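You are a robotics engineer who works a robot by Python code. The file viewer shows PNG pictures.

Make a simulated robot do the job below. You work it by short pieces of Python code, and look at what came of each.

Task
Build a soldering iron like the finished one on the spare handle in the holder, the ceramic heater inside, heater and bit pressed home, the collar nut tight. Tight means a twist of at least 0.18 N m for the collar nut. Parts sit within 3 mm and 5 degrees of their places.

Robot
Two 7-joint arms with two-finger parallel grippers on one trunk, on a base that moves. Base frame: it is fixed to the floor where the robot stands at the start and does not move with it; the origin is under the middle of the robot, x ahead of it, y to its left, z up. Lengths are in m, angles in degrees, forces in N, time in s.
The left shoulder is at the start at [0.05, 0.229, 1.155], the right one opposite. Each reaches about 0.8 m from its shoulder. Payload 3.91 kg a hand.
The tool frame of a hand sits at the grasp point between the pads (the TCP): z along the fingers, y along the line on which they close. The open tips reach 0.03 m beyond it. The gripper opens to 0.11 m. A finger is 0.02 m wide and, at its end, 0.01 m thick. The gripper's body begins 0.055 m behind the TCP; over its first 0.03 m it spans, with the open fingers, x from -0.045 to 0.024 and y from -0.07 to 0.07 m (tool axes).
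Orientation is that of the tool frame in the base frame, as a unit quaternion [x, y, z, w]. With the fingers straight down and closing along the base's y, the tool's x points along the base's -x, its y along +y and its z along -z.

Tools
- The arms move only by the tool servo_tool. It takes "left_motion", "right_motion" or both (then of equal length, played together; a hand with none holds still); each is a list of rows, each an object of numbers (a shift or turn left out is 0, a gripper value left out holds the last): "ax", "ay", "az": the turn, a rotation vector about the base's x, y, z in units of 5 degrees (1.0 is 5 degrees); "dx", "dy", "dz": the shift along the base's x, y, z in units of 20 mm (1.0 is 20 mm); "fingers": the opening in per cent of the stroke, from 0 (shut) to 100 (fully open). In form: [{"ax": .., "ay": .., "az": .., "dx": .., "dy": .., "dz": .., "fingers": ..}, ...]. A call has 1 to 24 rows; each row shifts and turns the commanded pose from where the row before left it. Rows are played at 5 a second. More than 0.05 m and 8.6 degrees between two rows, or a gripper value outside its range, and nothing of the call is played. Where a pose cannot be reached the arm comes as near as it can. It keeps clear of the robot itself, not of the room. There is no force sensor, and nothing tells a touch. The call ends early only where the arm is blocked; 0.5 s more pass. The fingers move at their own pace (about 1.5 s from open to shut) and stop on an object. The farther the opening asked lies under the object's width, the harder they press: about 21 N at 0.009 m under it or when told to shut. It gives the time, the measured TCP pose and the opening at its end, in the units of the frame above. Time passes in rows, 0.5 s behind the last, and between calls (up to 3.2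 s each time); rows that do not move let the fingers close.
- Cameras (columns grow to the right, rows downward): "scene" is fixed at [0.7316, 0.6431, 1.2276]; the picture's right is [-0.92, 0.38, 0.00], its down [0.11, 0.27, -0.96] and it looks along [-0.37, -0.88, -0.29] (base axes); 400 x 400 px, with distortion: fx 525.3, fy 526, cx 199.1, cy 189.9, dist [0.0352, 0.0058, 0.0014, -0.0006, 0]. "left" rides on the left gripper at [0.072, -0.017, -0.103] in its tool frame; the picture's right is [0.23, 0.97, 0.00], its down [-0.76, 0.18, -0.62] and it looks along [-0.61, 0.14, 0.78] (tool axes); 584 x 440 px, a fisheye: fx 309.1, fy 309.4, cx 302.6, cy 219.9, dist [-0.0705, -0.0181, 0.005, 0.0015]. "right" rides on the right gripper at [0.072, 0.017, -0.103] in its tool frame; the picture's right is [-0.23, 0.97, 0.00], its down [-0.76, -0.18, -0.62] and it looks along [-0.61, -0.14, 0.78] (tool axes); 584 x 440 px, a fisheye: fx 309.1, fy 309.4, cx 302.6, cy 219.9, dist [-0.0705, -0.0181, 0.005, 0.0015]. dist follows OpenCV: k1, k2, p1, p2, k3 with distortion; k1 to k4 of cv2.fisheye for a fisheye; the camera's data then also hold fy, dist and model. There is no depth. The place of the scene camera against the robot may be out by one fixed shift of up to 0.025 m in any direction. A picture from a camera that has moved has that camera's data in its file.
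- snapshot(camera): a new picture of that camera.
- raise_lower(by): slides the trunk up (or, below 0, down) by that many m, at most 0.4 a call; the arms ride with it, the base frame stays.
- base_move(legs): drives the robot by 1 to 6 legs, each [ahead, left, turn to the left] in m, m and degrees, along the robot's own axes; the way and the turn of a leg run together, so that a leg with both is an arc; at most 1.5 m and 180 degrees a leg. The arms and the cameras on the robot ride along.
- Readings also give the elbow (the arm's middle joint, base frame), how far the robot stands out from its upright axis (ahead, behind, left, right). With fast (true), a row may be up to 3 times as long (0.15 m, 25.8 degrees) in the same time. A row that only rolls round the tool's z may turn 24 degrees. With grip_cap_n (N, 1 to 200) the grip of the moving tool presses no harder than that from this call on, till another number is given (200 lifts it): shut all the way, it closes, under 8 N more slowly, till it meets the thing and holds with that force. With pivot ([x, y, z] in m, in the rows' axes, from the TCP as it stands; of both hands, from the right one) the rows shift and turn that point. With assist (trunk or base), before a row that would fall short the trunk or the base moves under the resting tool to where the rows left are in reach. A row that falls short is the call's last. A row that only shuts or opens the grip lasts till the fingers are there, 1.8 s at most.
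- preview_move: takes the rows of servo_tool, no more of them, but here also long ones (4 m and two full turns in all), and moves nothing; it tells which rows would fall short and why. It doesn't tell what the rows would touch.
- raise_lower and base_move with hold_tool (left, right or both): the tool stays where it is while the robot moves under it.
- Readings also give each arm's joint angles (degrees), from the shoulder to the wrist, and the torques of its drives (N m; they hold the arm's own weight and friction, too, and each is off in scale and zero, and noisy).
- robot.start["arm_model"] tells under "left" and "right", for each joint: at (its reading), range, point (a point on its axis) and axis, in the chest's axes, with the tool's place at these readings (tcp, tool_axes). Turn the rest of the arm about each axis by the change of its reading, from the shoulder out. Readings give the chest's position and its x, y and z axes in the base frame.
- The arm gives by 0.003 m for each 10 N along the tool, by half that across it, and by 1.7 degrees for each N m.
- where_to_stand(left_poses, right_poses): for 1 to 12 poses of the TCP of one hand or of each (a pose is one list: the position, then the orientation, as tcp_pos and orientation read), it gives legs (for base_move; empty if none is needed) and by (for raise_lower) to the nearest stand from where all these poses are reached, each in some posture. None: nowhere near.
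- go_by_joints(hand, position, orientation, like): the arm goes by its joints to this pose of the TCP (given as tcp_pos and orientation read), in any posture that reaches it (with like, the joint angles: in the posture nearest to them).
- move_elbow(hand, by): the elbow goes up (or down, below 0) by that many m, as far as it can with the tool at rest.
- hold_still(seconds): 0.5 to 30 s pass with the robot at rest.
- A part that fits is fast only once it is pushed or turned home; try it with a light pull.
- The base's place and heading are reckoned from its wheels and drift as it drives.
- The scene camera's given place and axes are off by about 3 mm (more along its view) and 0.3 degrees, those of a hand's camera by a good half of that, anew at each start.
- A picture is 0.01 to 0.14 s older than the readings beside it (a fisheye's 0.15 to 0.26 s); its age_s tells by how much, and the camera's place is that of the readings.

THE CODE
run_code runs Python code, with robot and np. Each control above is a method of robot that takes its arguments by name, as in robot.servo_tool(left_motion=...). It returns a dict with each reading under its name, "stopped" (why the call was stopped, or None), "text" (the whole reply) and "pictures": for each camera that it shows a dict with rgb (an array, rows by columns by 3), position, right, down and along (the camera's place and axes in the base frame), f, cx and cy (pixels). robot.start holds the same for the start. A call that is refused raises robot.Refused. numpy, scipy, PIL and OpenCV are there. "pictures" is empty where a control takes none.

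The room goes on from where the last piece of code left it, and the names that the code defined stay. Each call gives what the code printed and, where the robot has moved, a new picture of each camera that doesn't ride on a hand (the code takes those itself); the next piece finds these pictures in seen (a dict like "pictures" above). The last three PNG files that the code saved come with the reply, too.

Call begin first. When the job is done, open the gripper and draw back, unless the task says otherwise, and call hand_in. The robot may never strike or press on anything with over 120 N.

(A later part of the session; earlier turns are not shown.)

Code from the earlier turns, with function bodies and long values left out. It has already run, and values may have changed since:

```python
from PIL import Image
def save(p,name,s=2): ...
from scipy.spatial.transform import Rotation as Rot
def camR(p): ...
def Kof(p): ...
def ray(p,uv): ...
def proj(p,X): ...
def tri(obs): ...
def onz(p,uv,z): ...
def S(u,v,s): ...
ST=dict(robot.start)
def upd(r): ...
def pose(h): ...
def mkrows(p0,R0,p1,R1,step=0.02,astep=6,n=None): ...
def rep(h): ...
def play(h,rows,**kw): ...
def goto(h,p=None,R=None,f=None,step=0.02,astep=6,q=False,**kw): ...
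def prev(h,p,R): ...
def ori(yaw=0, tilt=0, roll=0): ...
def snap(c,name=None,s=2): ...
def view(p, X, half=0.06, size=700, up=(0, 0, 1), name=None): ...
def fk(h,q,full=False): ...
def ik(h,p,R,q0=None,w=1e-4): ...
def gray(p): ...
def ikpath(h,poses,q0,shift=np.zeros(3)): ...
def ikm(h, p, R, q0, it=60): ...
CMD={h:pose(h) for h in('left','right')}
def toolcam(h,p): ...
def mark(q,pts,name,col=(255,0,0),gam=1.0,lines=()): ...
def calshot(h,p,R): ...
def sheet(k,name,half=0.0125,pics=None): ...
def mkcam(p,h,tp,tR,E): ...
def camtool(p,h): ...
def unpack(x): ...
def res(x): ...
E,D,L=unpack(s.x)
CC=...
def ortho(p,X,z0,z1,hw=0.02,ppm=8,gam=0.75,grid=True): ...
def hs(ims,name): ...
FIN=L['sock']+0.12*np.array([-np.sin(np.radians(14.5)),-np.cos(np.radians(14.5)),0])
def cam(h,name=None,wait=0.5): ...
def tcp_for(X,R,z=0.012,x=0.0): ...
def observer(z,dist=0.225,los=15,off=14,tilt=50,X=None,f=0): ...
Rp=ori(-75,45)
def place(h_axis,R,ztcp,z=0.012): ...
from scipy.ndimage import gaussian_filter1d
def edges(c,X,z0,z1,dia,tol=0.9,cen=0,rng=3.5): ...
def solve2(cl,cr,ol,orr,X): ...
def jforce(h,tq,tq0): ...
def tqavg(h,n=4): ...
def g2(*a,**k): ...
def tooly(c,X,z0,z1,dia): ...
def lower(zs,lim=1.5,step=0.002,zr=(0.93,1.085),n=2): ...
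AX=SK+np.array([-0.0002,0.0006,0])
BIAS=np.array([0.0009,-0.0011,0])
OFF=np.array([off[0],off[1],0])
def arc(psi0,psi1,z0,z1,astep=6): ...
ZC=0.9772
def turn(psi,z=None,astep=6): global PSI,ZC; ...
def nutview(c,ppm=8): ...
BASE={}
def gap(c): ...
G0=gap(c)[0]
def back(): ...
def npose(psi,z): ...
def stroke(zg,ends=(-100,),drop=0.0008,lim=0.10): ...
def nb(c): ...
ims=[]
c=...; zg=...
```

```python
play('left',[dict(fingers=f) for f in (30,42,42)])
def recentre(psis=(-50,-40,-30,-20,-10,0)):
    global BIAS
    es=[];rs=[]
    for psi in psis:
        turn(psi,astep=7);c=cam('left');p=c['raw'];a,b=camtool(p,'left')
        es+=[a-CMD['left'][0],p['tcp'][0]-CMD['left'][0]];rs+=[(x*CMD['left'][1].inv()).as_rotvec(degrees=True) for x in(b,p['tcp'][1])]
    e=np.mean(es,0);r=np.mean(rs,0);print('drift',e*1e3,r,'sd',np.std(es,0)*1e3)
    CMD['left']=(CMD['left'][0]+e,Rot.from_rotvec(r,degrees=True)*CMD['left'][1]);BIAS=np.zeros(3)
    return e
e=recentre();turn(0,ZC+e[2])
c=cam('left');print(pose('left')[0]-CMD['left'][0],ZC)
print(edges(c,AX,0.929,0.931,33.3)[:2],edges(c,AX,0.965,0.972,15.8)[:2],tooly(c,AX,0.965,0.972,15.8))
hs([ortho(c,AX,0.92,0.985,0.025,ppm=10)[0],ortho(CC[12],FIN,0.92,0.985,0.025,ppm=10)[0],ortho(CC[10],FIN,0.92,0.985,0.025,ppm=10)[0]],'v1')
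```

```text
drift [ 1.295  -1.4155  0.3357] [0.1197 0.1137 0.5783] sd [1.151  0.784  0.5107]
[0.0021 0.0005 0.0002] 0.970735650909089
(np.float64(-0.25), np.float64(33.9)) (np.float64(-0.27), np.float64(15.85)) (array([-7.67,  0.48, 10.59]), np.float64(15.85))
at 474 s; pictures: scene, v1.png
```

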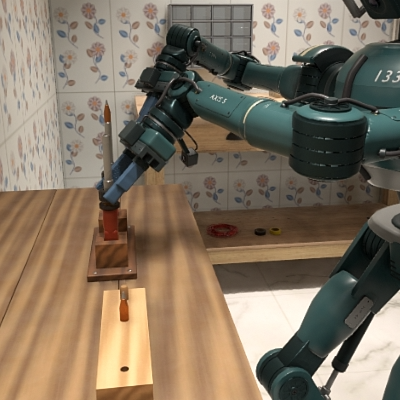

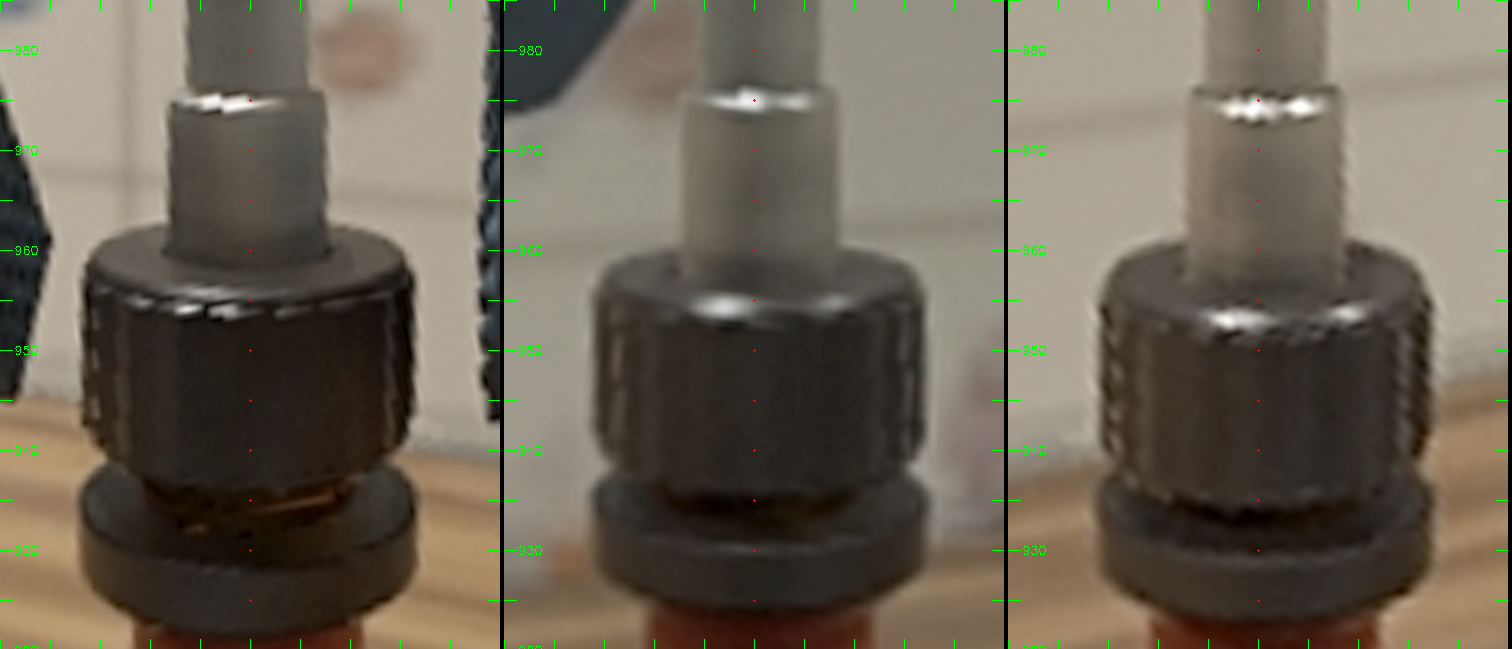

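```python
def wrench(tq,tq0,n=4):
    pp,RR,pts,axs=fk('left',ST['left_joint angles'],True)
    ctr=pp+RR@np.array([0.0025,0,0.0225])
    J=np.c_[np.cross(axs,ctr-pts),axs];w=1/(np.array([.3,.3,.2,.3,.05,.05,.03])*np.sqrt(2/n))
    A=np.r_[J*w[:,None],np.diag([.2,.2,.2,1/.15,1/.15,.5])];b=np.r_[(tq-tq0)*w,np.zeros(6)]
    x=np.linalg.lstsq(A,b,rcond=None)[0];return np.round(x,2),np.round(np.sqrt(np.diag(np.linalg.inv(A.T@A)))[5],3)
def stroke2(zg,end=-95,n=4,drop=0.0005):
    turn(0,zg);play('left',[dict(fingers=f) for f in (34,30,24,0)])
    log=[]
    for psi in np.linspace(0,end,5)[1:]:
        e,er=turn(psi,zg-0.0002-drop*psi/-100,astep=5);log.append((round(er[2],2),ST['left_joint torques'][6]))
    tq=tqavg('left',n);c1=cam('left',wait=0);R1=pose('left')[1]
    play('left',[dict(fingers=f) for f in (30,42,42)])
    t0=tqavg('left',n);R0=pose('left')[1]
    W=wrench(tq,t0,n);print('log',log,'\n  W',W,'dj7 %.3f'%(tq[6]-t0[6]),'spring',np.round((R1*R0.inv()).as_rotvec(degrees=True),2),'q',ST['left_joint angles'])
    return W[0][5]
ims=[]
for zg in(0.9708,0.9703,0.9698):
    M=stroke2(zg);turn(0,astep=7);c=cam('left');ims.append(nutview(c,8))
    if M<-0.15: break
hs(ims,'v1')
```

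```text
log [(np.float64(0.02), 0.14), (np.float64(0.18), 0.07), (np.float64(-0.1), 0.16), (np.float64(-0.1), 0.14)] 
  W (array([-0.12,  0.03, -0.27, -0.1 , -0.09,  0.09]), np.float64(0.126)) dj7 -0.010 spring [0. 0. 0.] q [81.1, 12.1, -68.5, 59.7, 107.5, -73.3, -52.4]
log [(np.float64(0.23), 0.15), (np.float64(0.18), 0.11), (np.float64(-0.03), -0.02), (np.float64(0.01), 0.1)] 
  W (array([ 0.65, -0.22,  0.37, -0.03, -0.  , -0.02]), np.float64(0.126)) dj7 -0.022 spring [-0.02  0.33 -0.05] q [82.2, 12.3, -70.0, 59.6, 109.0, -72.8, -52.4]
log [(np.float64(0.08), 0.06), (np.float64(0.16), 0.11), (np.float64(-0.04), 0.09), (np.float64(0.15), -0.01)] 
  W (array([ 1.31, -0.48,  0.07,  0.  , -0.05, -0.06]), np.float64(0.126)) dj7 -0.077 spring [-0.01 -0.15  0.06] q [82.9, 12.7, -71.7, 59.7, 110.6, -71.8, -52.7]
at 523 s; pictures: scene, v1.png
```

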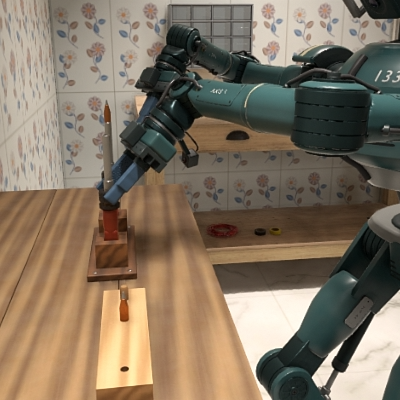

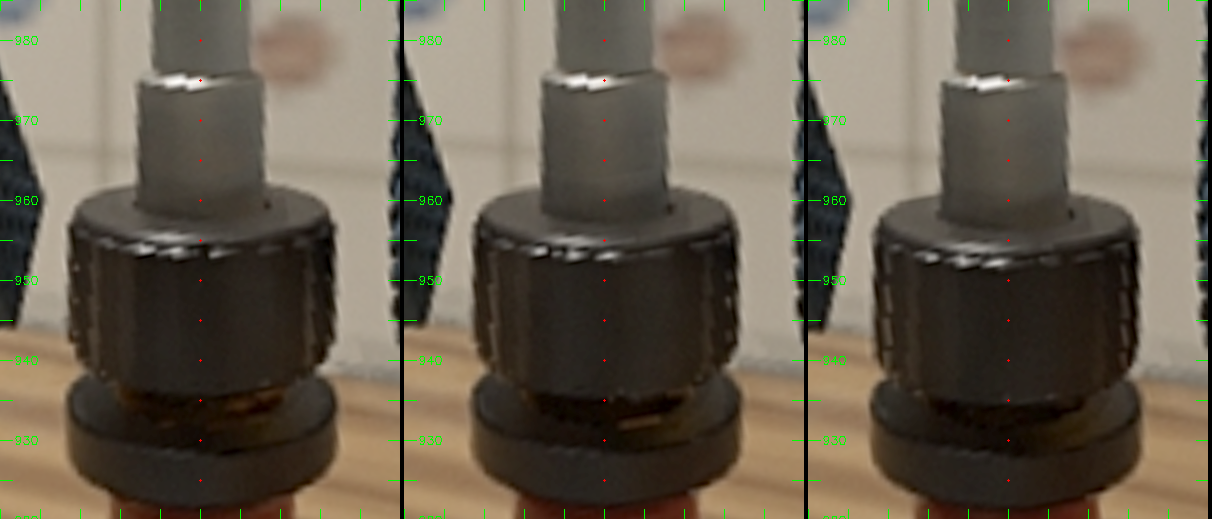

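```python
turn(0,0.9695);t00=tqavg('left',4);play('left',[dict(fingers=f) for f in (34,30,24,0)])
print('open',t00,'gripped',tqavg('left',4))
SL=[]
def steps(psis,n=4,stop=-0.26):
    cnt=0
    for psi in psis:
        e,er=turn(psi,0.9692,astep=2.5);tq=tqavg('left',n);c=cam('left',wait=0);SL.append((psi,c))
        print(psi,'rot %.2f'%er[2],'dj7 %.3f'%(tq[6]-0.105),np.round(e,1),np.round(tq,2),ST['left_gripper_width'])
        if tq[6]-0.105<stop: return True
    return False
steps(range(-10,-91,-10),stop=-0.2)
def handview(c):
    v=view(mkcam(c,'left',np.zeros(3),Rot.identity(),E['left']),[0.003,0,0.023],0.022,300,up=(-1,0,-1));return (255*(v['rgb']/255.)**0.55).astype(np.uint8)
hs([handview(c) for _,c in SL[-5:]],'v1')
```

```text
open [13.85    0.16    5.88   -0.17   -0.7375 -0.0325  0.105 ] gripped [13.725   0.2425  5.95   -0.1575 -0.7675 -0.02    0.1   ]
-10 rot 0.45 dj7 -0.010 [ 0.7 -1.5  1.3] [13.85 -0.25  6.11 -0.08 -0.68  0.1   0.1 ] 0.0312
-20 rot 0.29 dj7 -0.042 [ 0.2 -0.5  0.9] [13.96 -0.26  6.28 -0.1  -0.7   0.16  0.06] 0.0312
-30 rot 0.15 dj7 -0.015 [ 0.6 -0.2  0.1] [13.97 -0.02  6.53  0.18 -0.57  0.28  0.09] 0.0312
-40 rot 0.23 dj7 -0.003 [-1.2 -0.6  1.3] [14.05 -0.02  6.44  0.07 -0.47  0.37  0.1 ] 0.0312
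-50 rot 0.36 dj7 -0.005 [ 0.4 -1.1 -0.2] [15.24 -0.05  7.33  0.62 -0.2   0.59  0.1 ] 0.0312
-60 rot 0.23 dj7 0.063 [-0.  -0.3  1.4] [15.33 -0.66  7.17  0.84  0.05  0.72  0.17] 0.0312
-70 rot 0.26 dj7 0.088 [-0.8 -0.   0.8] [14.84 -0.97  6.65  1.59  0.46  0.53  0.19] 0.0312
-80 rot 0.27 dj7 -0.002 [-0.8 -0.5  1.2] [16.08 -0.43  6.87  1.38  0.4   0.67  0.1 ] 0.0312
-90 rot 0.42 dj7 0.003 [-2.2 -0.9  1.9] [16.06 -0.59  6.16  1.86  0.58  0.4   0.11] 0.0312
at 558 s; pictures: scene, v1.png
```

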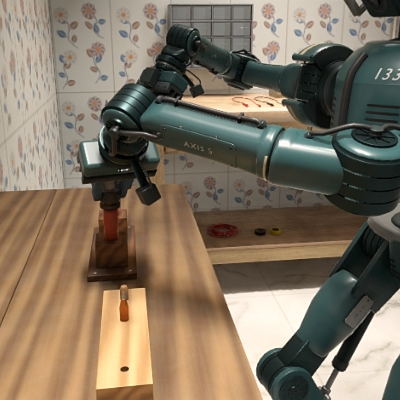

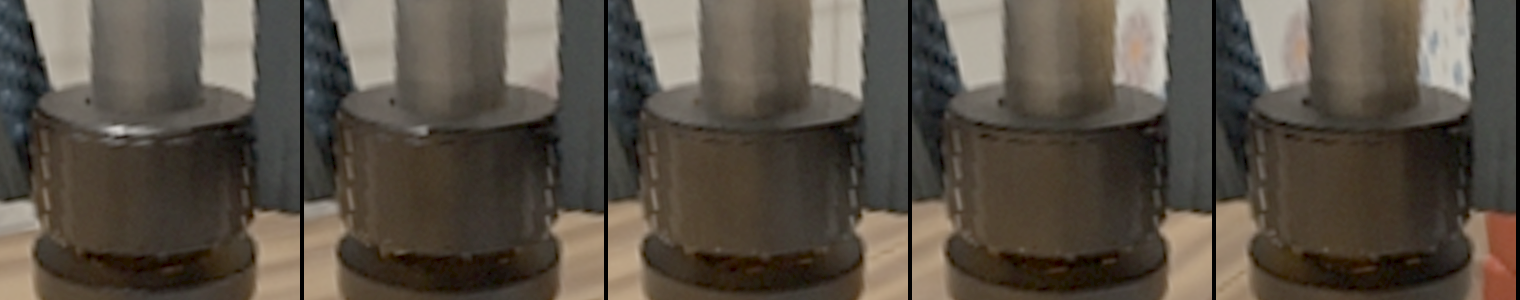

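```python
play('left',[dict(fingers=f) for f in (30,42,42)]);turn(0,0.969,astep=7);c=cam('left')
hs([ortho(c,AX,0.92,0.985,0.025,ppm=10)[0],ortho(CC[10],FIN,0.92,0.985,0.025,ppm=10)[0]],'v2')
play('left',[dict(fingers=f) for f in (34,30,24,0)]);SL=[]
def steps(psis,z,n=4,stop=-0.26):
    for psi in psis:
        e,er=turn(psi,z,astep=2.5);tq=tqavg('left',n);c=cam('left',wait=0);SL.append((psi,c))
        print(psi,'rot %.2f'%er[2],'dj7 %.3f'%(tq[6]-0.105),np.round(e,1),np.round(tq,2),ST['left_gripper_width'])
        if tq[6]-0.105<stop: return True
    return False
steps(range(-10,-91,-10),0.9687,stop=-0.2)
hs([handview(c) for _,c in SL[-5:]],'v1')
```

```text
-10 rot 0.24 dj7 -0.020 [-0.7 -0.2  0.7] [13.91  0.48  6.16 -0.68 -0.77 -0.08  0.08] 0.0313
-20 rot 0.20 dj7 -0.050 [-1.1 -0.5  0.3] [14.07  0.58  6.42 -0.63 -0.8   0.07  0.06] 0.0313
-30 rot 0.30 dj7 -0.080 [ 0.1 -0.   0.6] [14.04  0.61  6.39 -0.35 -0.68  0.26  0.02] 0.0313
-40 rot 0.60 dj7 -0.113 [ 0.5 -0.8  1.3] [14.24  0.28  6.78 -0.07 -0.53  0.5  -0.01] 0.0313
-50 rot 0.71 dj7 -0.152 [-0.1 -1.8  0.3] [14.57  0.33  6.86 -0.25 -0.44  0.63 -0.05] 0.0313
-60 rot 0.47 dj7 -0.105 [-0.1 -0.8  0.6] [14.39  0.39  6.38  0.26 -0.14  0.42  0.  ] 0.031
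-70 rot 0.62 dj7 -0.163 [-0.2 -0.6  0.7] [14.95 -0.17  6.83  0.46  0.02  0.73 -0.06] 0.0305
-80 rot 0.71 dj7 -0.170 [-0.1 -0.1  1.2] [15.62 -1.87  6.68  1.32  0.46  0.78 -0.06] 0.0305
-90 rot 1.07 dj7 -0.198 [-0.6 -1.   1.2] [15.88 -0.54  5.95  1.04  0.29  0.48 -0.09] 0.0306
at 593 s; pictures: scene, v2.png, v1.png
```

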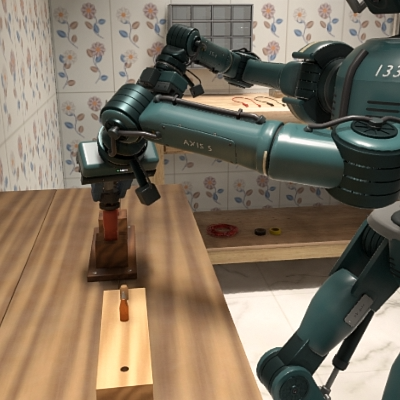

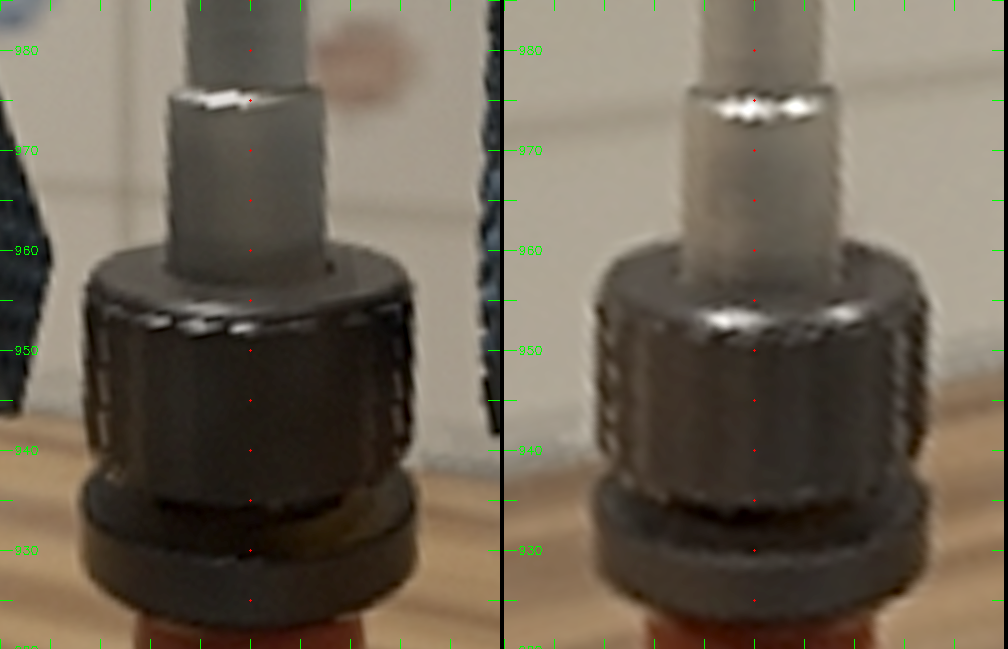

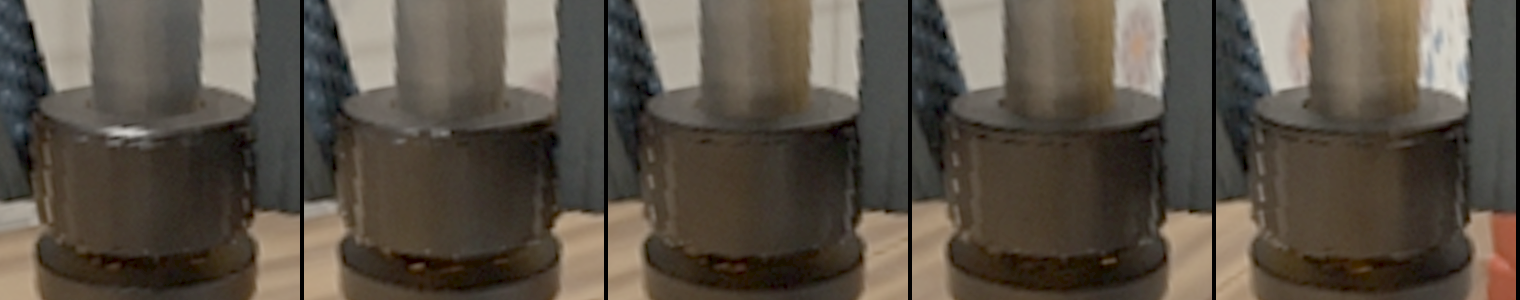

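```python
tq=tqavg('left',16);R1=pose('left')[1]
play('left',[dict(fingers=f) for f in (30,42,42)])
t0=tqavg('left',16);R0=pose('left')[1]
print(tq-t0,'Mz by j7',(tq[6]-t0[6])/0.707,wrench(tq,t0,16),'spring',(R1*R0.inv()).as_rotvec(degrees=True))
turn(0,0.9687,astep=7);t0=tqavg('left',8)
play('left',[dict(fingers=f) for f in (34,30,24,0)]);SL=[]
steps([-3,-6,-10,-15,-20,-25,-30,-35],0.9685,n=6,stop=-0.27)
hs([handview(c) for _,c in SL[-5:]],'v1')
```

```text
[ 0.3181  0.1312  0.1931 -0.2669 -0.1225  0.1481 -0.1069] Mz by j7 -0.1511669024045262 (array([ 1.44, -0.18,  0.29,  0.03,  0.03, -0.17]), np.float64(0.088)) spring [-0.0739  0.0848  0.8416]
-3 rot 0.89 dj7 -0.178 [-0.5 -1.4  1.8] [13.71  1.46  5.76 -0.4  -0.8  -0.17 -0.07] 0.031
-6 rot 0.97 dj7 -0.167 [-0.2 -1.3  0.9] [13.66  1.4   5.74 -0.4  -0.73 -0.19 -0.06] 0.0308
-10 rot 1.11 dj7 -0.158 [ 0.9 -1.4 -0.7] [13.42  0.26  6.02  0.37 -0.49  0.19 -0.05] 0.0311
-15 rot 0.89 dj7 -0.183 [ 1.1 -1.1  0.9] [13.5   1.1   5.81 -0.16 -0.62 -0.06 -0.08] 0.0313
-20 rot 0.93 dj7 -0.162 [-0.6 -0.3  1. ] [13.65  1.15  5.88 -0.02 -0.52 -0.16 -0.06] 0.0314
-25 rot 0.60 dj7 -0.173 [0.6 0.2 1.6] [13.55  1.27  5.89 -0.19 -0.56 -0.12 -0.07] 0.0312
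-30 rot 0.72 dj7 -0.148 [ 0.8 -1.5  1.2] [13.82  0.44  6.16 -0.32 -0.6   0.17 -0.04] 0.0308
-35 rot 0.48 dj7 -0.087 [0.6 0.  2.2] [14.1   0.39  6.4  -0.45 -0.7   0.29  0.02] 0.0305
at 649 s; pictures: scene, v1.png
```

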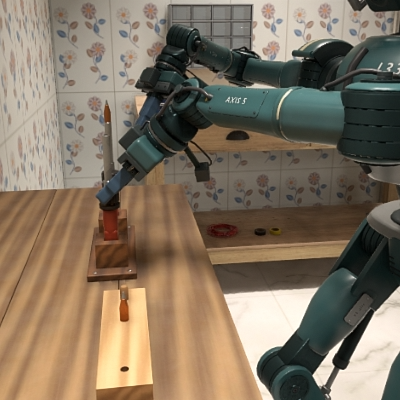

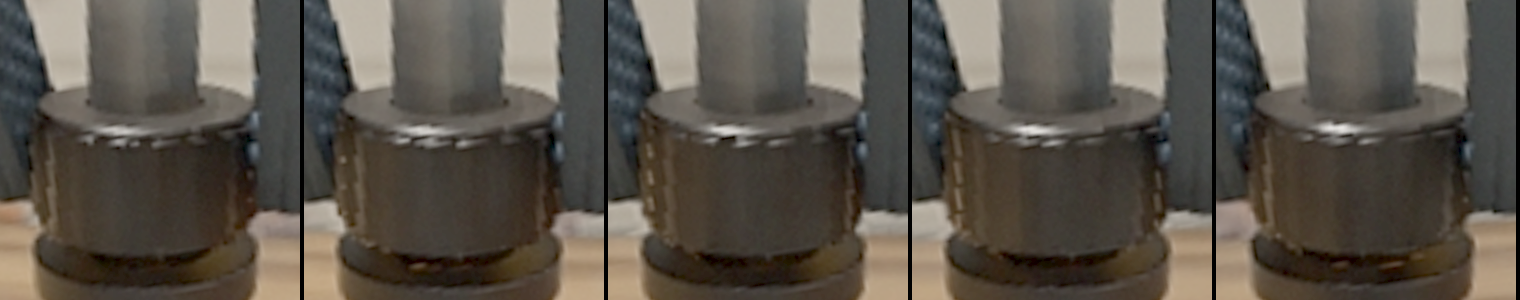

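```python
SL=[]
def steps2(psis,z,n=3,stop=-0.28):
    for psi in psis:
        e,er=turn(psi,z,astep=2);j=ST['left_joint torques'][6];tq=tqavg('left',n);c=cam('left',wait=0);SL.append((psi,c))
        print(psi,'rot %.2f'%er[2],'first %.2f'%(j-0.105),'dj7 %.3f'%(tq[6]-0.105),np.round(e,1),np.round(tq,2),ST['left_gripper_width'])
        if tq[6]-0.105<stop: return True
steps2([-37,-39,-42,-45,-48,-52,-56,-60,-64,-68],0.9685)
ims=[handview(c) for _,c in SL];Image.fromarray(np.vstack([np.hstack(ims[:5]),np.hstack((ims[5:]+[ims[0]*0]*5)[:5])])).save('v1.png')
```

```text
-37 rot 0.81 first -0.27 dj7 -0.182 [ 0.8 -0.3  2.3] [14.06  0.85  6.3  -0.26 -0.61  0.33 -0.08] 0.0306
-39 rot 0.59 first -0.24 dj7 -0.222 [ 0.1 -0.8  0.9] [14.11  1.25  6.5  -0.56 -0.59  0.32 -0.12] 0.0307
-42 rot 1.04 first -0.32 dj7 -0.225 [ 0.5 -0.   0.6] [14.33  1.29  6.55 -0.74 -0.65  0.39 -0.12] 0.0307
-45 rot 1.11 first -0.34 dj7 -0.235 [ 0.5 -0.8  0.4] [13.97  1.45  6.34 -0.21 -0.36  0.28 -0.13] 0.0307
-48 rot 1.16 first -0.27 dj7 -0.255 [ 0.9 -1.   2. ] [13.7   0.66  6.18 -0.09 -0.28  0.24 -0.15] 0.0311
-52 rot 0.88 first -0.34 dj7 -0.242 [ 0.6 -0.1  0.5] [14.51  0.63  6.42 -0.52 -0.45  0.42 -0.14] 0.0314
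-56 rot 0.75 first -0.22 dj7 -0.228 [1.  0.6 0.7] [14.59  0.75  6.84 -0.44 -0.45  0.62 -0.12] 0.0314
-60 rot 0.43 first -0.22 dj7 -0.192 [-0.1 -0.6  0.1] [14.56  0.14  6.6   0.03 -0.2   0.45 -0.09] 0.0314
-64 rot 0.70 first -0.20 dj7 -0.192 [-0.2  0.1  1.2] [14.56  0.16  6.46  0.32 -0.08  0.48 -0.09] 0.0314
-68 rot 0.40 first -0.16 dj7 -0.125 [-0.4 -1.3  1.1] [14.94  0.05  6.45  0.31 -0.09  0.57 -0.02] 0.0311
at 670 s; pictures: scene, v1.png
```

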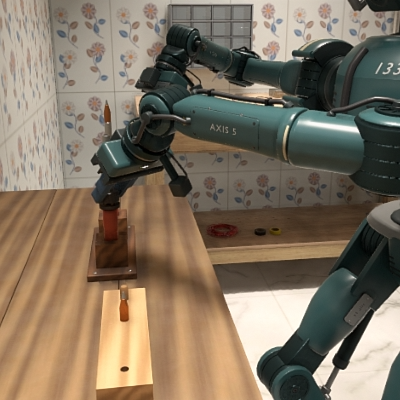

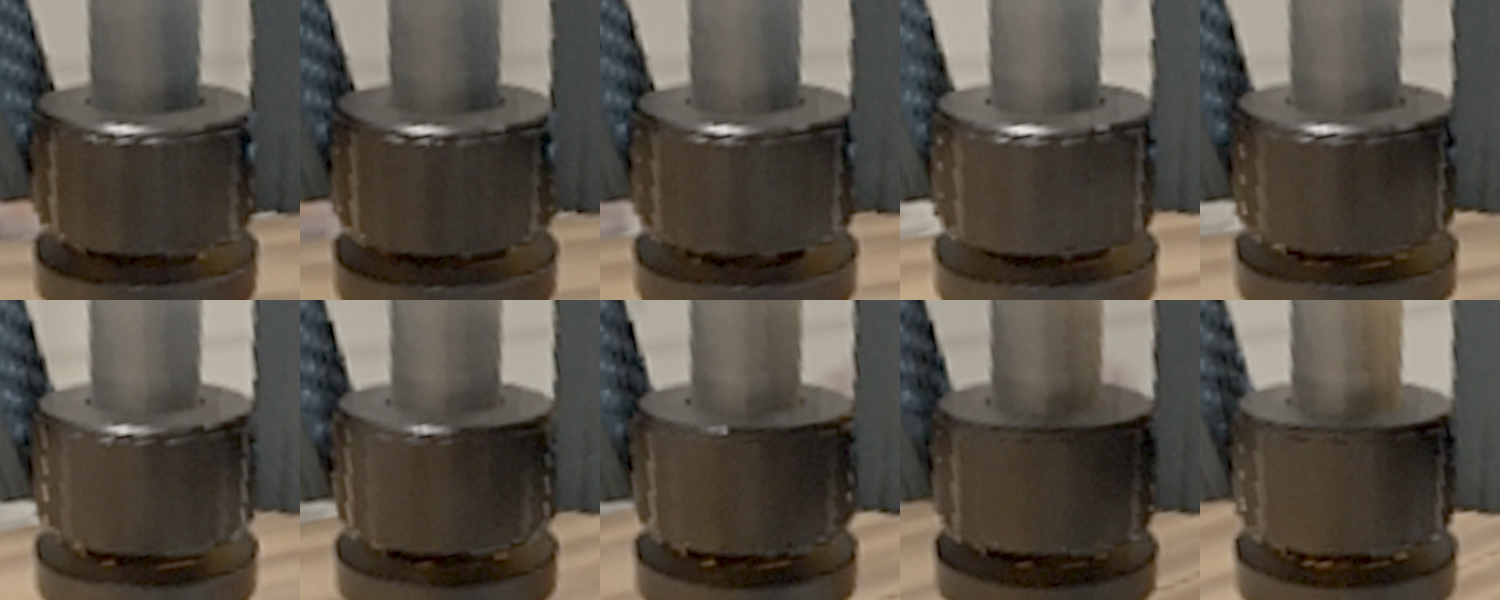

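```python
play('left',[dict(fingers=f) for f in (30,42,45)])
Rc=CMD['left'][1]
goto('left',CMD['left'][0]-Rc.apply([0,0,0.07]),step=0.008)
c=cam('left');hs([ortho(c,AX,0.92,1.04,0.025)[0]],'v1')
es=[];rs=[]
def note_err():
    c=cam('left');p=c['raw'];a,b=camtool(p,'left')
    es.extend([a-CMD['left'][0],p['tcp'][0]-CMD['left'][0]]);rs.extend([(x*CMD['left'][1].inv()).as_rotvec(degrees=True) for x in(b,p['tcp'][1])]);return c
note_err()
Rb=ori(-25,45);T=place(L['bit'],Rb,0.876,z=0.020)
goto('left',T+[-0.02,0,0.13],Rb,f=35,q=True);note_err()
goto('left',T+[-0.02,0.01,0.08],q=True);note_err()
goto('left',T+[0,0,0.05],q=True);c=note_err()
e=np.mean(es,0);r=np.mean(rs,0);print('drift',e*1e3,r,'sd',np.std(es,0)*1e3,ST['left_joint angles'])
CMD['left']=(CMD['left'][0]+e,Rot.from_rotvec(r,degrees=True)*CMD['left'][1])
goto('left',T+[0,0,0.045],Rb);c=cam('left')
hs([ortho(c,L['bit'],0.83,0.92,0.03)[0]],'v2');print(tooly(c,L['bit'],0.850,0.860,11.6))
```

```text
left t 673.1 pos [ 0.5405 -0.1134  1.0195] err mm [-0.6 -0.8  1.5] rot err [-0.17  0.33  0.19] w 0.049 stop None
   q [91.5, 30.0, -80.6, 90.1, 98.1, -55.7, -8.9] tq [14.74, 0.3, 6.48, 0.51, -0.03, 0.59, 0.15]
drift [-0.2967 -0.0767  0.1448] [-0.2652  0.0484  0.115 ] sd [0.4797 0.6035 0.9631] [87.4, 47.5, -89.1, 101.2, 62.1, -50.9, 38.4]
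left t 680.4 pos [0.5898 0.0468 0.9217] err mm [ 1.2 -0.8  0.7] rot err [ 0.26 -0.21  0.13] w 0.0379 stop None
   q [87.0, 47.3, -89.4, 101.3, 61.0, -50.8, 38.8] tq [12.43, -0.45, 6.5, 0.46, -0.43, 0.52, 0.13]
(array([36.89, -0.4 , 56.57]), np.float64(11.7))
at 681 s; pictures: scene, v1.png, v2.png
```

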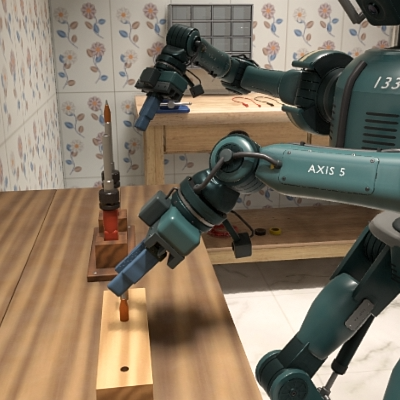

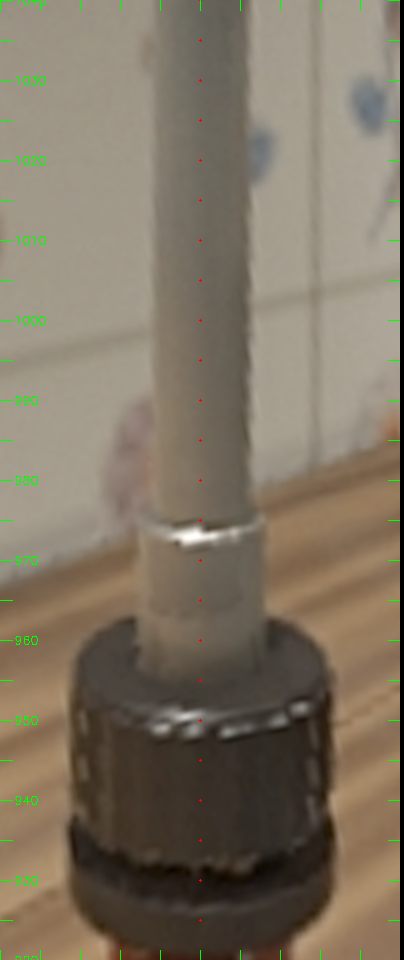

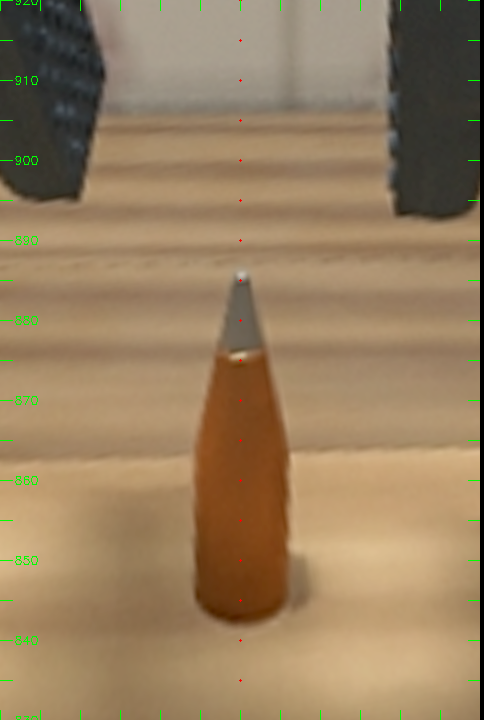

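```python
T=T+Rb.apply([0,-0.001,0])
goto('left',T+[0,0,0.005],step=0.006,q=True);tq0=tqavg('left',2)
ok=lower([0.877])
c=cam('left');ty=tooly(c,L['bit'],0.850,0.860,11.6);print(ty)
if abs(ty[0][1]-0.6)>0.4:
    goto('left',CMD['left'][0]+Rb.apply([0,(ty[0][1]-0.6)*1e-3,0]),q=True);c=cam('left');print(tooly(c,L['bit'],0.850,0.860,11.6))
if ok:
    play('left',[dict(fingers=f) for f in (24,17,13,11,8,4,0)]);rep('left')
    c2=cam('left')
    goto('left',CMD['left'][0]+[0,0,0.035],step=0.003)
    c3=cam('left')
    hs([ortho(cc,L['bit'],0.83,0.935,0.025)[0] for cc in(c,c2,c3)],'v1')
```

```text
cmd z 0.8770 F [ 0.76 -0.67 -0.59] [ 0.2 -0.2  0.2] 0.0379
(array([ 5.65,  0.22, 25.75]), np.float64(11.8))
left t 687.8 pos [0.5883 0.0465 0.8772] err mm [ 0.1 -0.2  0.2] rot err [ 0.15 -0.23  0.07] w 0.0108 stop None
   q [81.7, 46.8, -90.4, 100.2, 55.2, -47.0, 41.0] tq [13.0, 0.34, 6.58, 0.89, -0.36, 0.44, 0.11]
left t 691.1 pos [0.5896 0.0476 0.9128] err mm [1.4 0.9 0.8] rot err [ 0.15 -0.23  0.07] w 0.0108 stop None
   q [85.4, 47.2, -88.9, 101.1, 59.7, -50.4, 39.1] tq [12.76, -0.06, 6.92, 1.06, -0.52, 0.38, 0.15]
at 692 s; pictures: scene, v1.png
```

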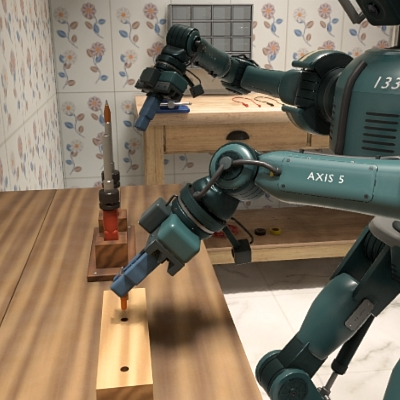

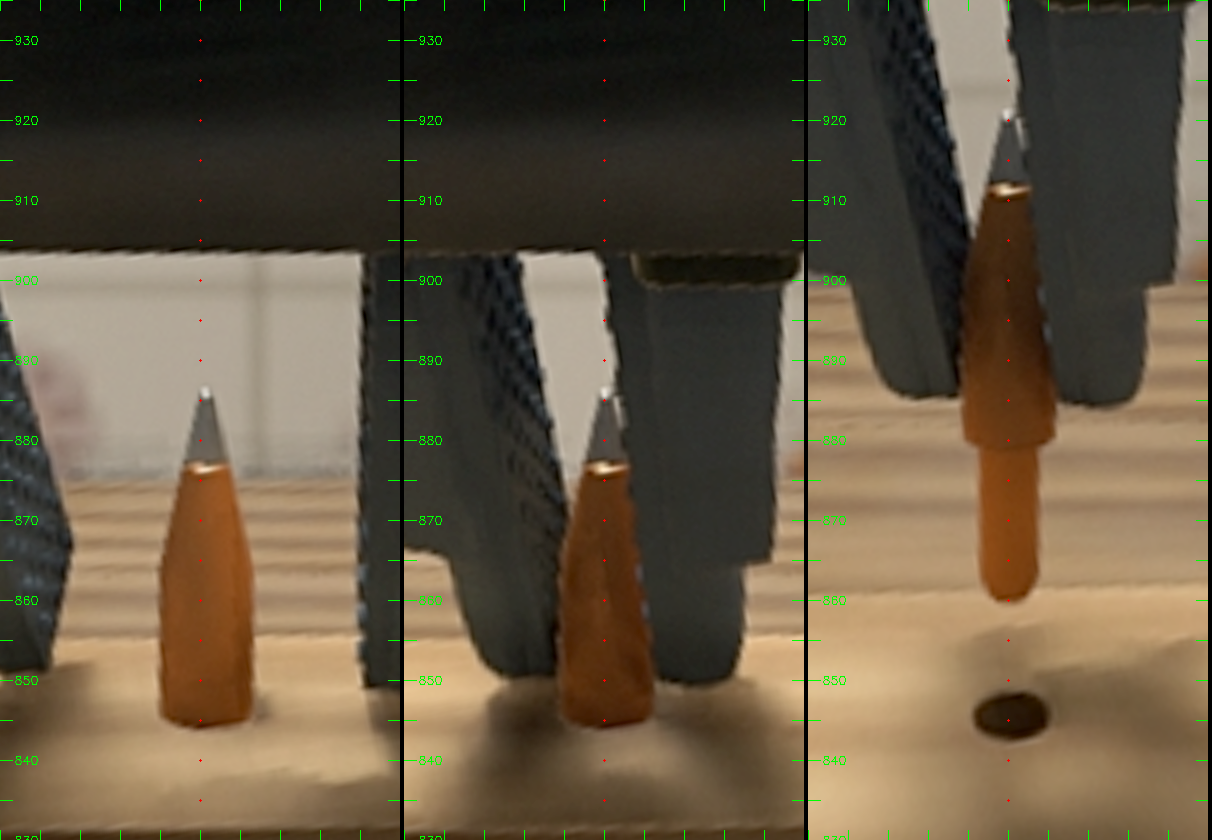

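```python
goto('right',[0.44,-0.30,1.065],ori(5,45))
observer(1.075)
goto('left',CMD['left'][0]*[1,1,0]+[0,0,1.135],q=True)
goto('left',place(AX,Rp,1.135,z=0.020),Rp,q=True)
goto('left',CMD['left'][0]*[1,1,0]+[0,0,1.106],step=0.006)
cl=cam('left');cr=cam('right',wait=0)
hs([ortho(cl,AX,1.02,1.12,ppm=10)[0],ortho(cr,AX,1.02,1.12,ppm=10)[0]],'v1')
for c in(cl,cr): print('sleeve',edges(c,AX,0.985,0.995,12)[:2],edges(c,AX,1.035,1.045,12)[:2],'shank',edges(c,AX,1.059,1.063,7.6)[:2],edges(c,AX,1.068,1.072,7.6)[:2])
```

```text
right t 693.6 pos [ 0.4407 -0.3     1.0625] err mm [ 0.7  0.  -2.5] rot err [-0.23  0.43 -0.  ] w 0.0001 stop None
   q [106.8, 58.3, -80.6, 131.6, -109.2, 85.6, -111.3] tq [9.33, -1.08, 4.71, -2.09, -0.76, -0.14, -0.05]
right t 694.9 pos [ 0.4743 -0.2442  1.0611] err mm [ 0.9  0.3 -2.8] rot err [-0.38  0.2   0.34] w 0.0001 stop None
   q [105.5, 44.2, -83.7, 125.8, -120.0, 88.9, -100.8] tq [9.9, -0.73, 5.01, -1.71, -0.8, -0.16, -0.05]
left t 701.7 pos [ 0.5621 -0.1582  1.107 ] err mm [ 0.7 -1.   1. ] rot err [ 0.05 -0.17  0.29] w 0.0108 stop None
   q [97.6, 15.4, -69.7, 68.7, 103.9, -70.9, -20.0] tq [15.33, 0.45, 5.99, 0.71, 0.23, 0.52, 0.12]
sleeve (np.float64(0.05), np.float64(12.1)) (np.float64(-0.15), np.float64(12.3)) shank (np.float64(-1.3), np.float64(7.2)) (np.float64(-1.0), np.float64(7.5))
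sleeve (np.float64(-0.58), np.float64(12.15)) (np.float64(-0.55), np.float64(12.2)) shank (np.float64(-1.55), np.float64(7.3)) (np.float64(-1.5), np.float64(7.7))
at 702 s; pictures: scene, v1.png
```

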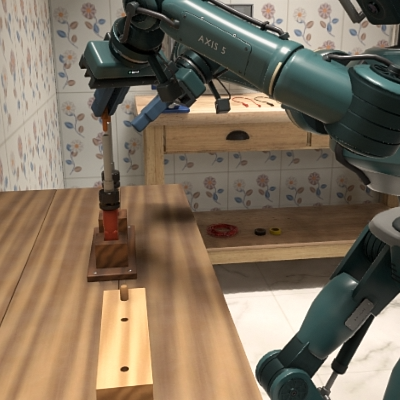

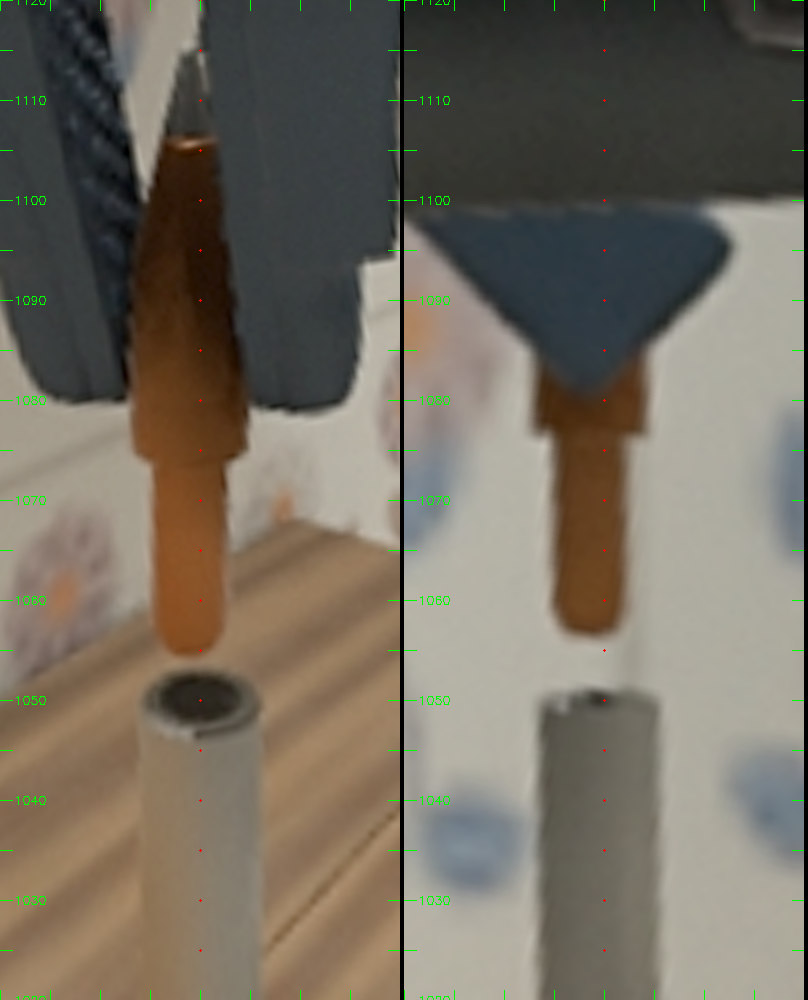

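```python
goto('left',CMD['left'][0]-solve2(cl,cr,-1.0,-1.0,AX)+[0,0,-0.003],q=True)
cl=cam('left');cr=cam('right',wait=0)
hs([ortho(cl,AX,1.03,1.10,ppm=10)[0],ortho(cr,AX,1.03,1.10,ppm=10)[0]],'v1')
for c in(cl,cr): print('sleeve',edges(c,AX,1.035,1.045,12)[:2],'shank',edges(c,AX,1.057,1.061,7.6,0.4)[:2],edges(c,AX,1.064,1.069,7.6,0.4)[:2])
```

```text
sleeve (np.float64(0.23), np.float64(12.35)) shank (np.float64(0.0), np.float64(7.2)) (np.float64(0.27), np.float64(7.45))
sleeve (np.float64(-0.5), np.float64(12.2)) shank (np.float64(-0.5), np.float64(7.8)) (np.float64(-0.5), np.float64(7.3))
at 703 s; pictures: scene, v1.png
```

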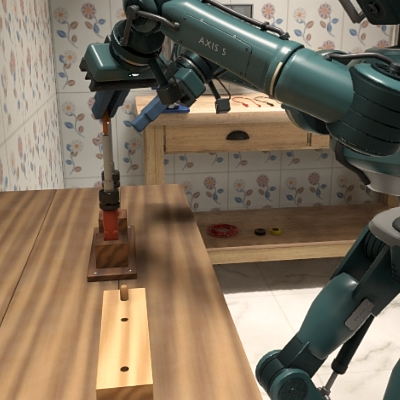

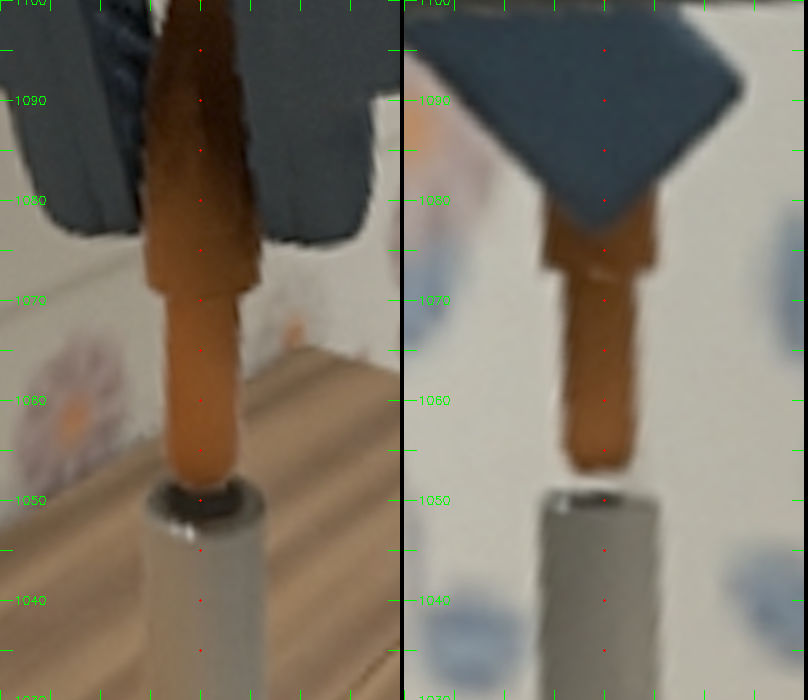

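```python
tq0=tqavg('left',4)
ok=lower([1.099,1.096,1.091,1.086,1.083,1.081],lim=2.0,step=0.0015)
ims=[ortho(cam('right',wait=0),AX,1.03,1.10,0.015)[0]]
if ok or CMD['left'][0][2]<1.084:
    for i in range(5):
        ok=lower([CMD['left'][0][2]-0.0015],lim=10,step=0.001,n=3);ims.append(ortho(cam('right',wait=0),AX,1.03,1.10,0.015)[0])
        if not ok: break
hs(ims,'v1')
```

```text
cmd z 1.0990 F [0.04 0.02 0.1 ] [1.8 0.4 0.1] 0.0108
cmd z 1.0960 F [ 0.15 -0.15  0.08] [1.5 1.8 1.1] 0.0108
cmd z 1.0910 F [-0.07  0.59 -3.88] [-0.4  1.3  2.7] 0.0108
at 711 s; pictures: scene, v1.png
```

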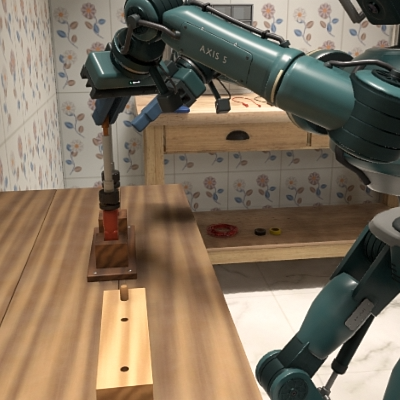

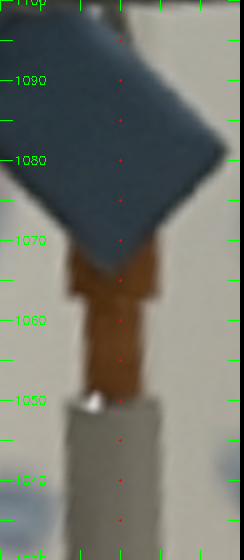

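```python
ims=[]
for i in range(6):
    ok=lower([CMD['left'][0][2]-0.0015],lim=12,step=0.001,n=3);ims.append(ortho(cam('right',wait=0),AX,1.03,1.10,0.015)[0])
    if not ok: break
ims.append(ortho(cam('left',wait=0),AX,1.03,1.10,0.015)[0])
hs(ims,'v1')
```

```text
cmd z 1.0895 F [ 0.03  0.19 -2.57] [0.5 1.1 1.3] 0.0108
cmd z 1.0880 F [-0.05  0.39 -2.52] [-0.1  0.2  2. ] 0.0108
cmd z 1.0865 F [-0.03  0.58 -2.96] [0.3 1.  2.5] 0.0108
cmd z 1.0850 F [-0.39  0.4  -5.1 ] [1.1 0.1 2.5] 0.0108
cmd z 1.0835 F [-0.35  0.39 -6.49] [-0.3 -0.   3.3] 0.0108
cmd z 1.0820 F [-0.44  0.36 -7.97] [-0.5  0.2  4.3] 0.0108
at 724 s; pictures: scene, v1.png
```

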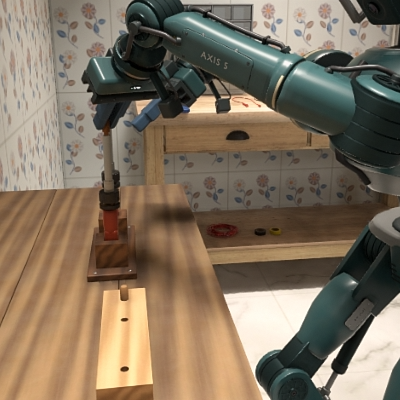

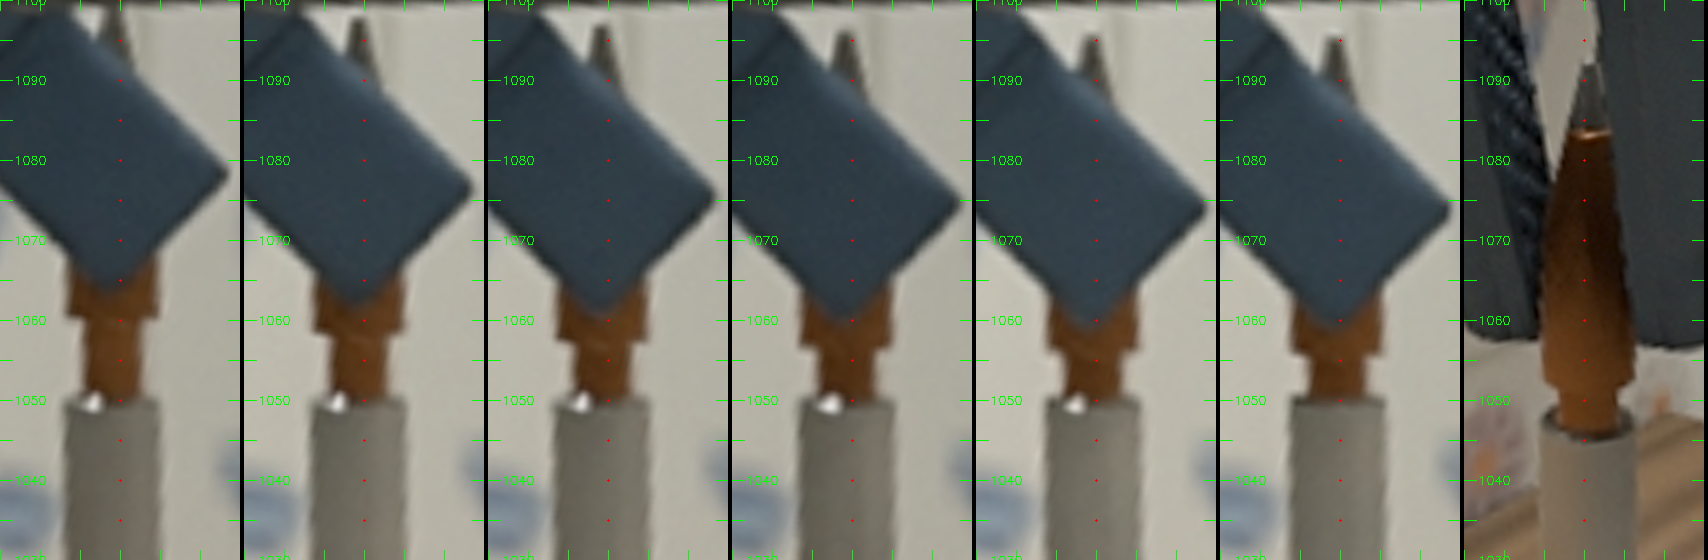

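```python
ims=[]
for i in range(6):
    ok=lower([CMD['left'][0][2]-0.0015],lim=16,step=0.001,n=3);ims.append(ortho(cam('right',wait=0),AX,1.03,1.10,0.015)[0])
    if not ok: break
ims.append(ortho(cam('left',wait=0),AX,1.03,1.10,0.015)[0])
hs(ims,'v1')
```

```text
cmd z 1.0805 F [-0.1   0.05 -9.35] [-0.9 -0.6  6.5] 0.0108
cmd z 1.0790 F [ -0.23   0.2  -10.83] [-0.3  0.8  6.6] 0.0108
cmd z 1.0775 F [ 0.    0.39 -8.05] [0.7 0.1 5. ] 0.0108
cmd z 1.0760 F [ 0.27  0.3  -9.76] [0.6 1.2 5.7] 0.0108
cmd z 1.0745 F [  0.29   0.05 -11.8 ] [0.5 0.9 7.2] 0.0108
cmd z 1.0730 F [ -0.17   0.38 -14.95] [-0.   1.4  7.9] 0.0108
at 737 s; pictures: scene, v1.png
```

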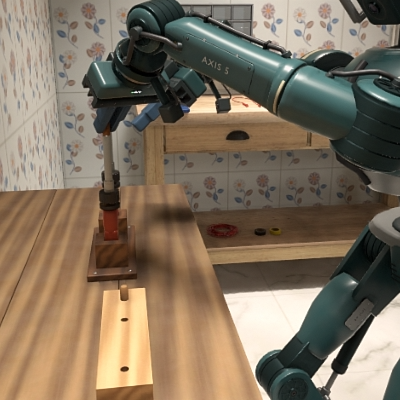

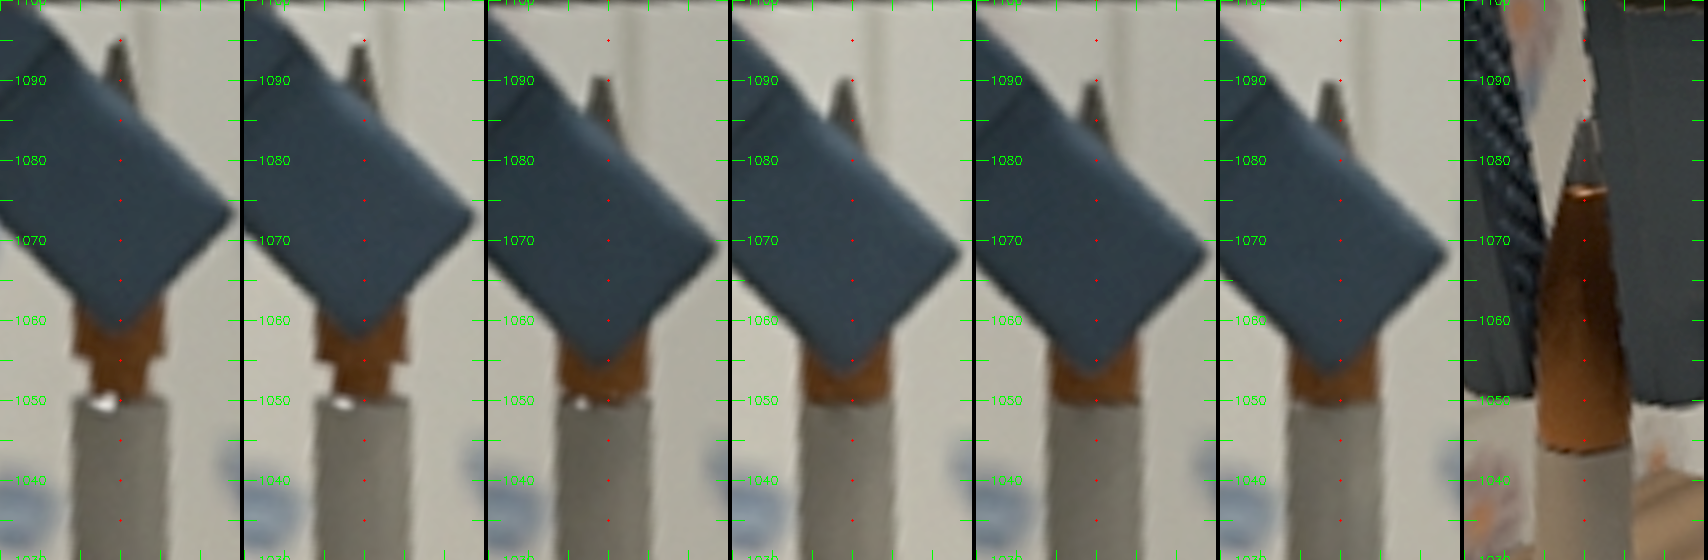

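```python
lower([1.0715,1.070],lim=18,step=0.001,n=2)
ims=[ortho(cam('right',wait=0),AX,0.92,1.10,0.02,ppm=5)[0]]
for z in(1.080,1.0825,1.0845):
    goto('left',CMD['left'][0]*[1,1,0]+[0,0,z],step=0.002,q=True)
    F=jforce('left',tqavg('left',3),tq0);print(z,np.round(F,2),pose('left')[0])
    ims.append(ortho(cam('right',wait=0),AX,0.92,1.10,0.02,ppm=5)[0])
    if F[2]>3 or pose('left')[0][2]>1.0845: break
hs(ims,'v1')
```

```text
cmd z 1.0715 F [ -0.32   0.33 -16.51] [-0.1  1.2  9.3] 0.0108
cmd z 1.0700 F [ -0.36   0.85 -18.74] [-0.2  1.3 10.4] 0.0108
1.08 [-0.25  1.51 -3.05] [ 0.5611 -0.1572  1.0813]
1.0825 [0.05 0.11 1.32] [ 0.5619 -0.1583  1.083 ]
1.0845 [-0.1   0.08  1.12] [ 0.5618 -0.1576  1.0843]
at 748 s; pictures: scene, v1.png
```

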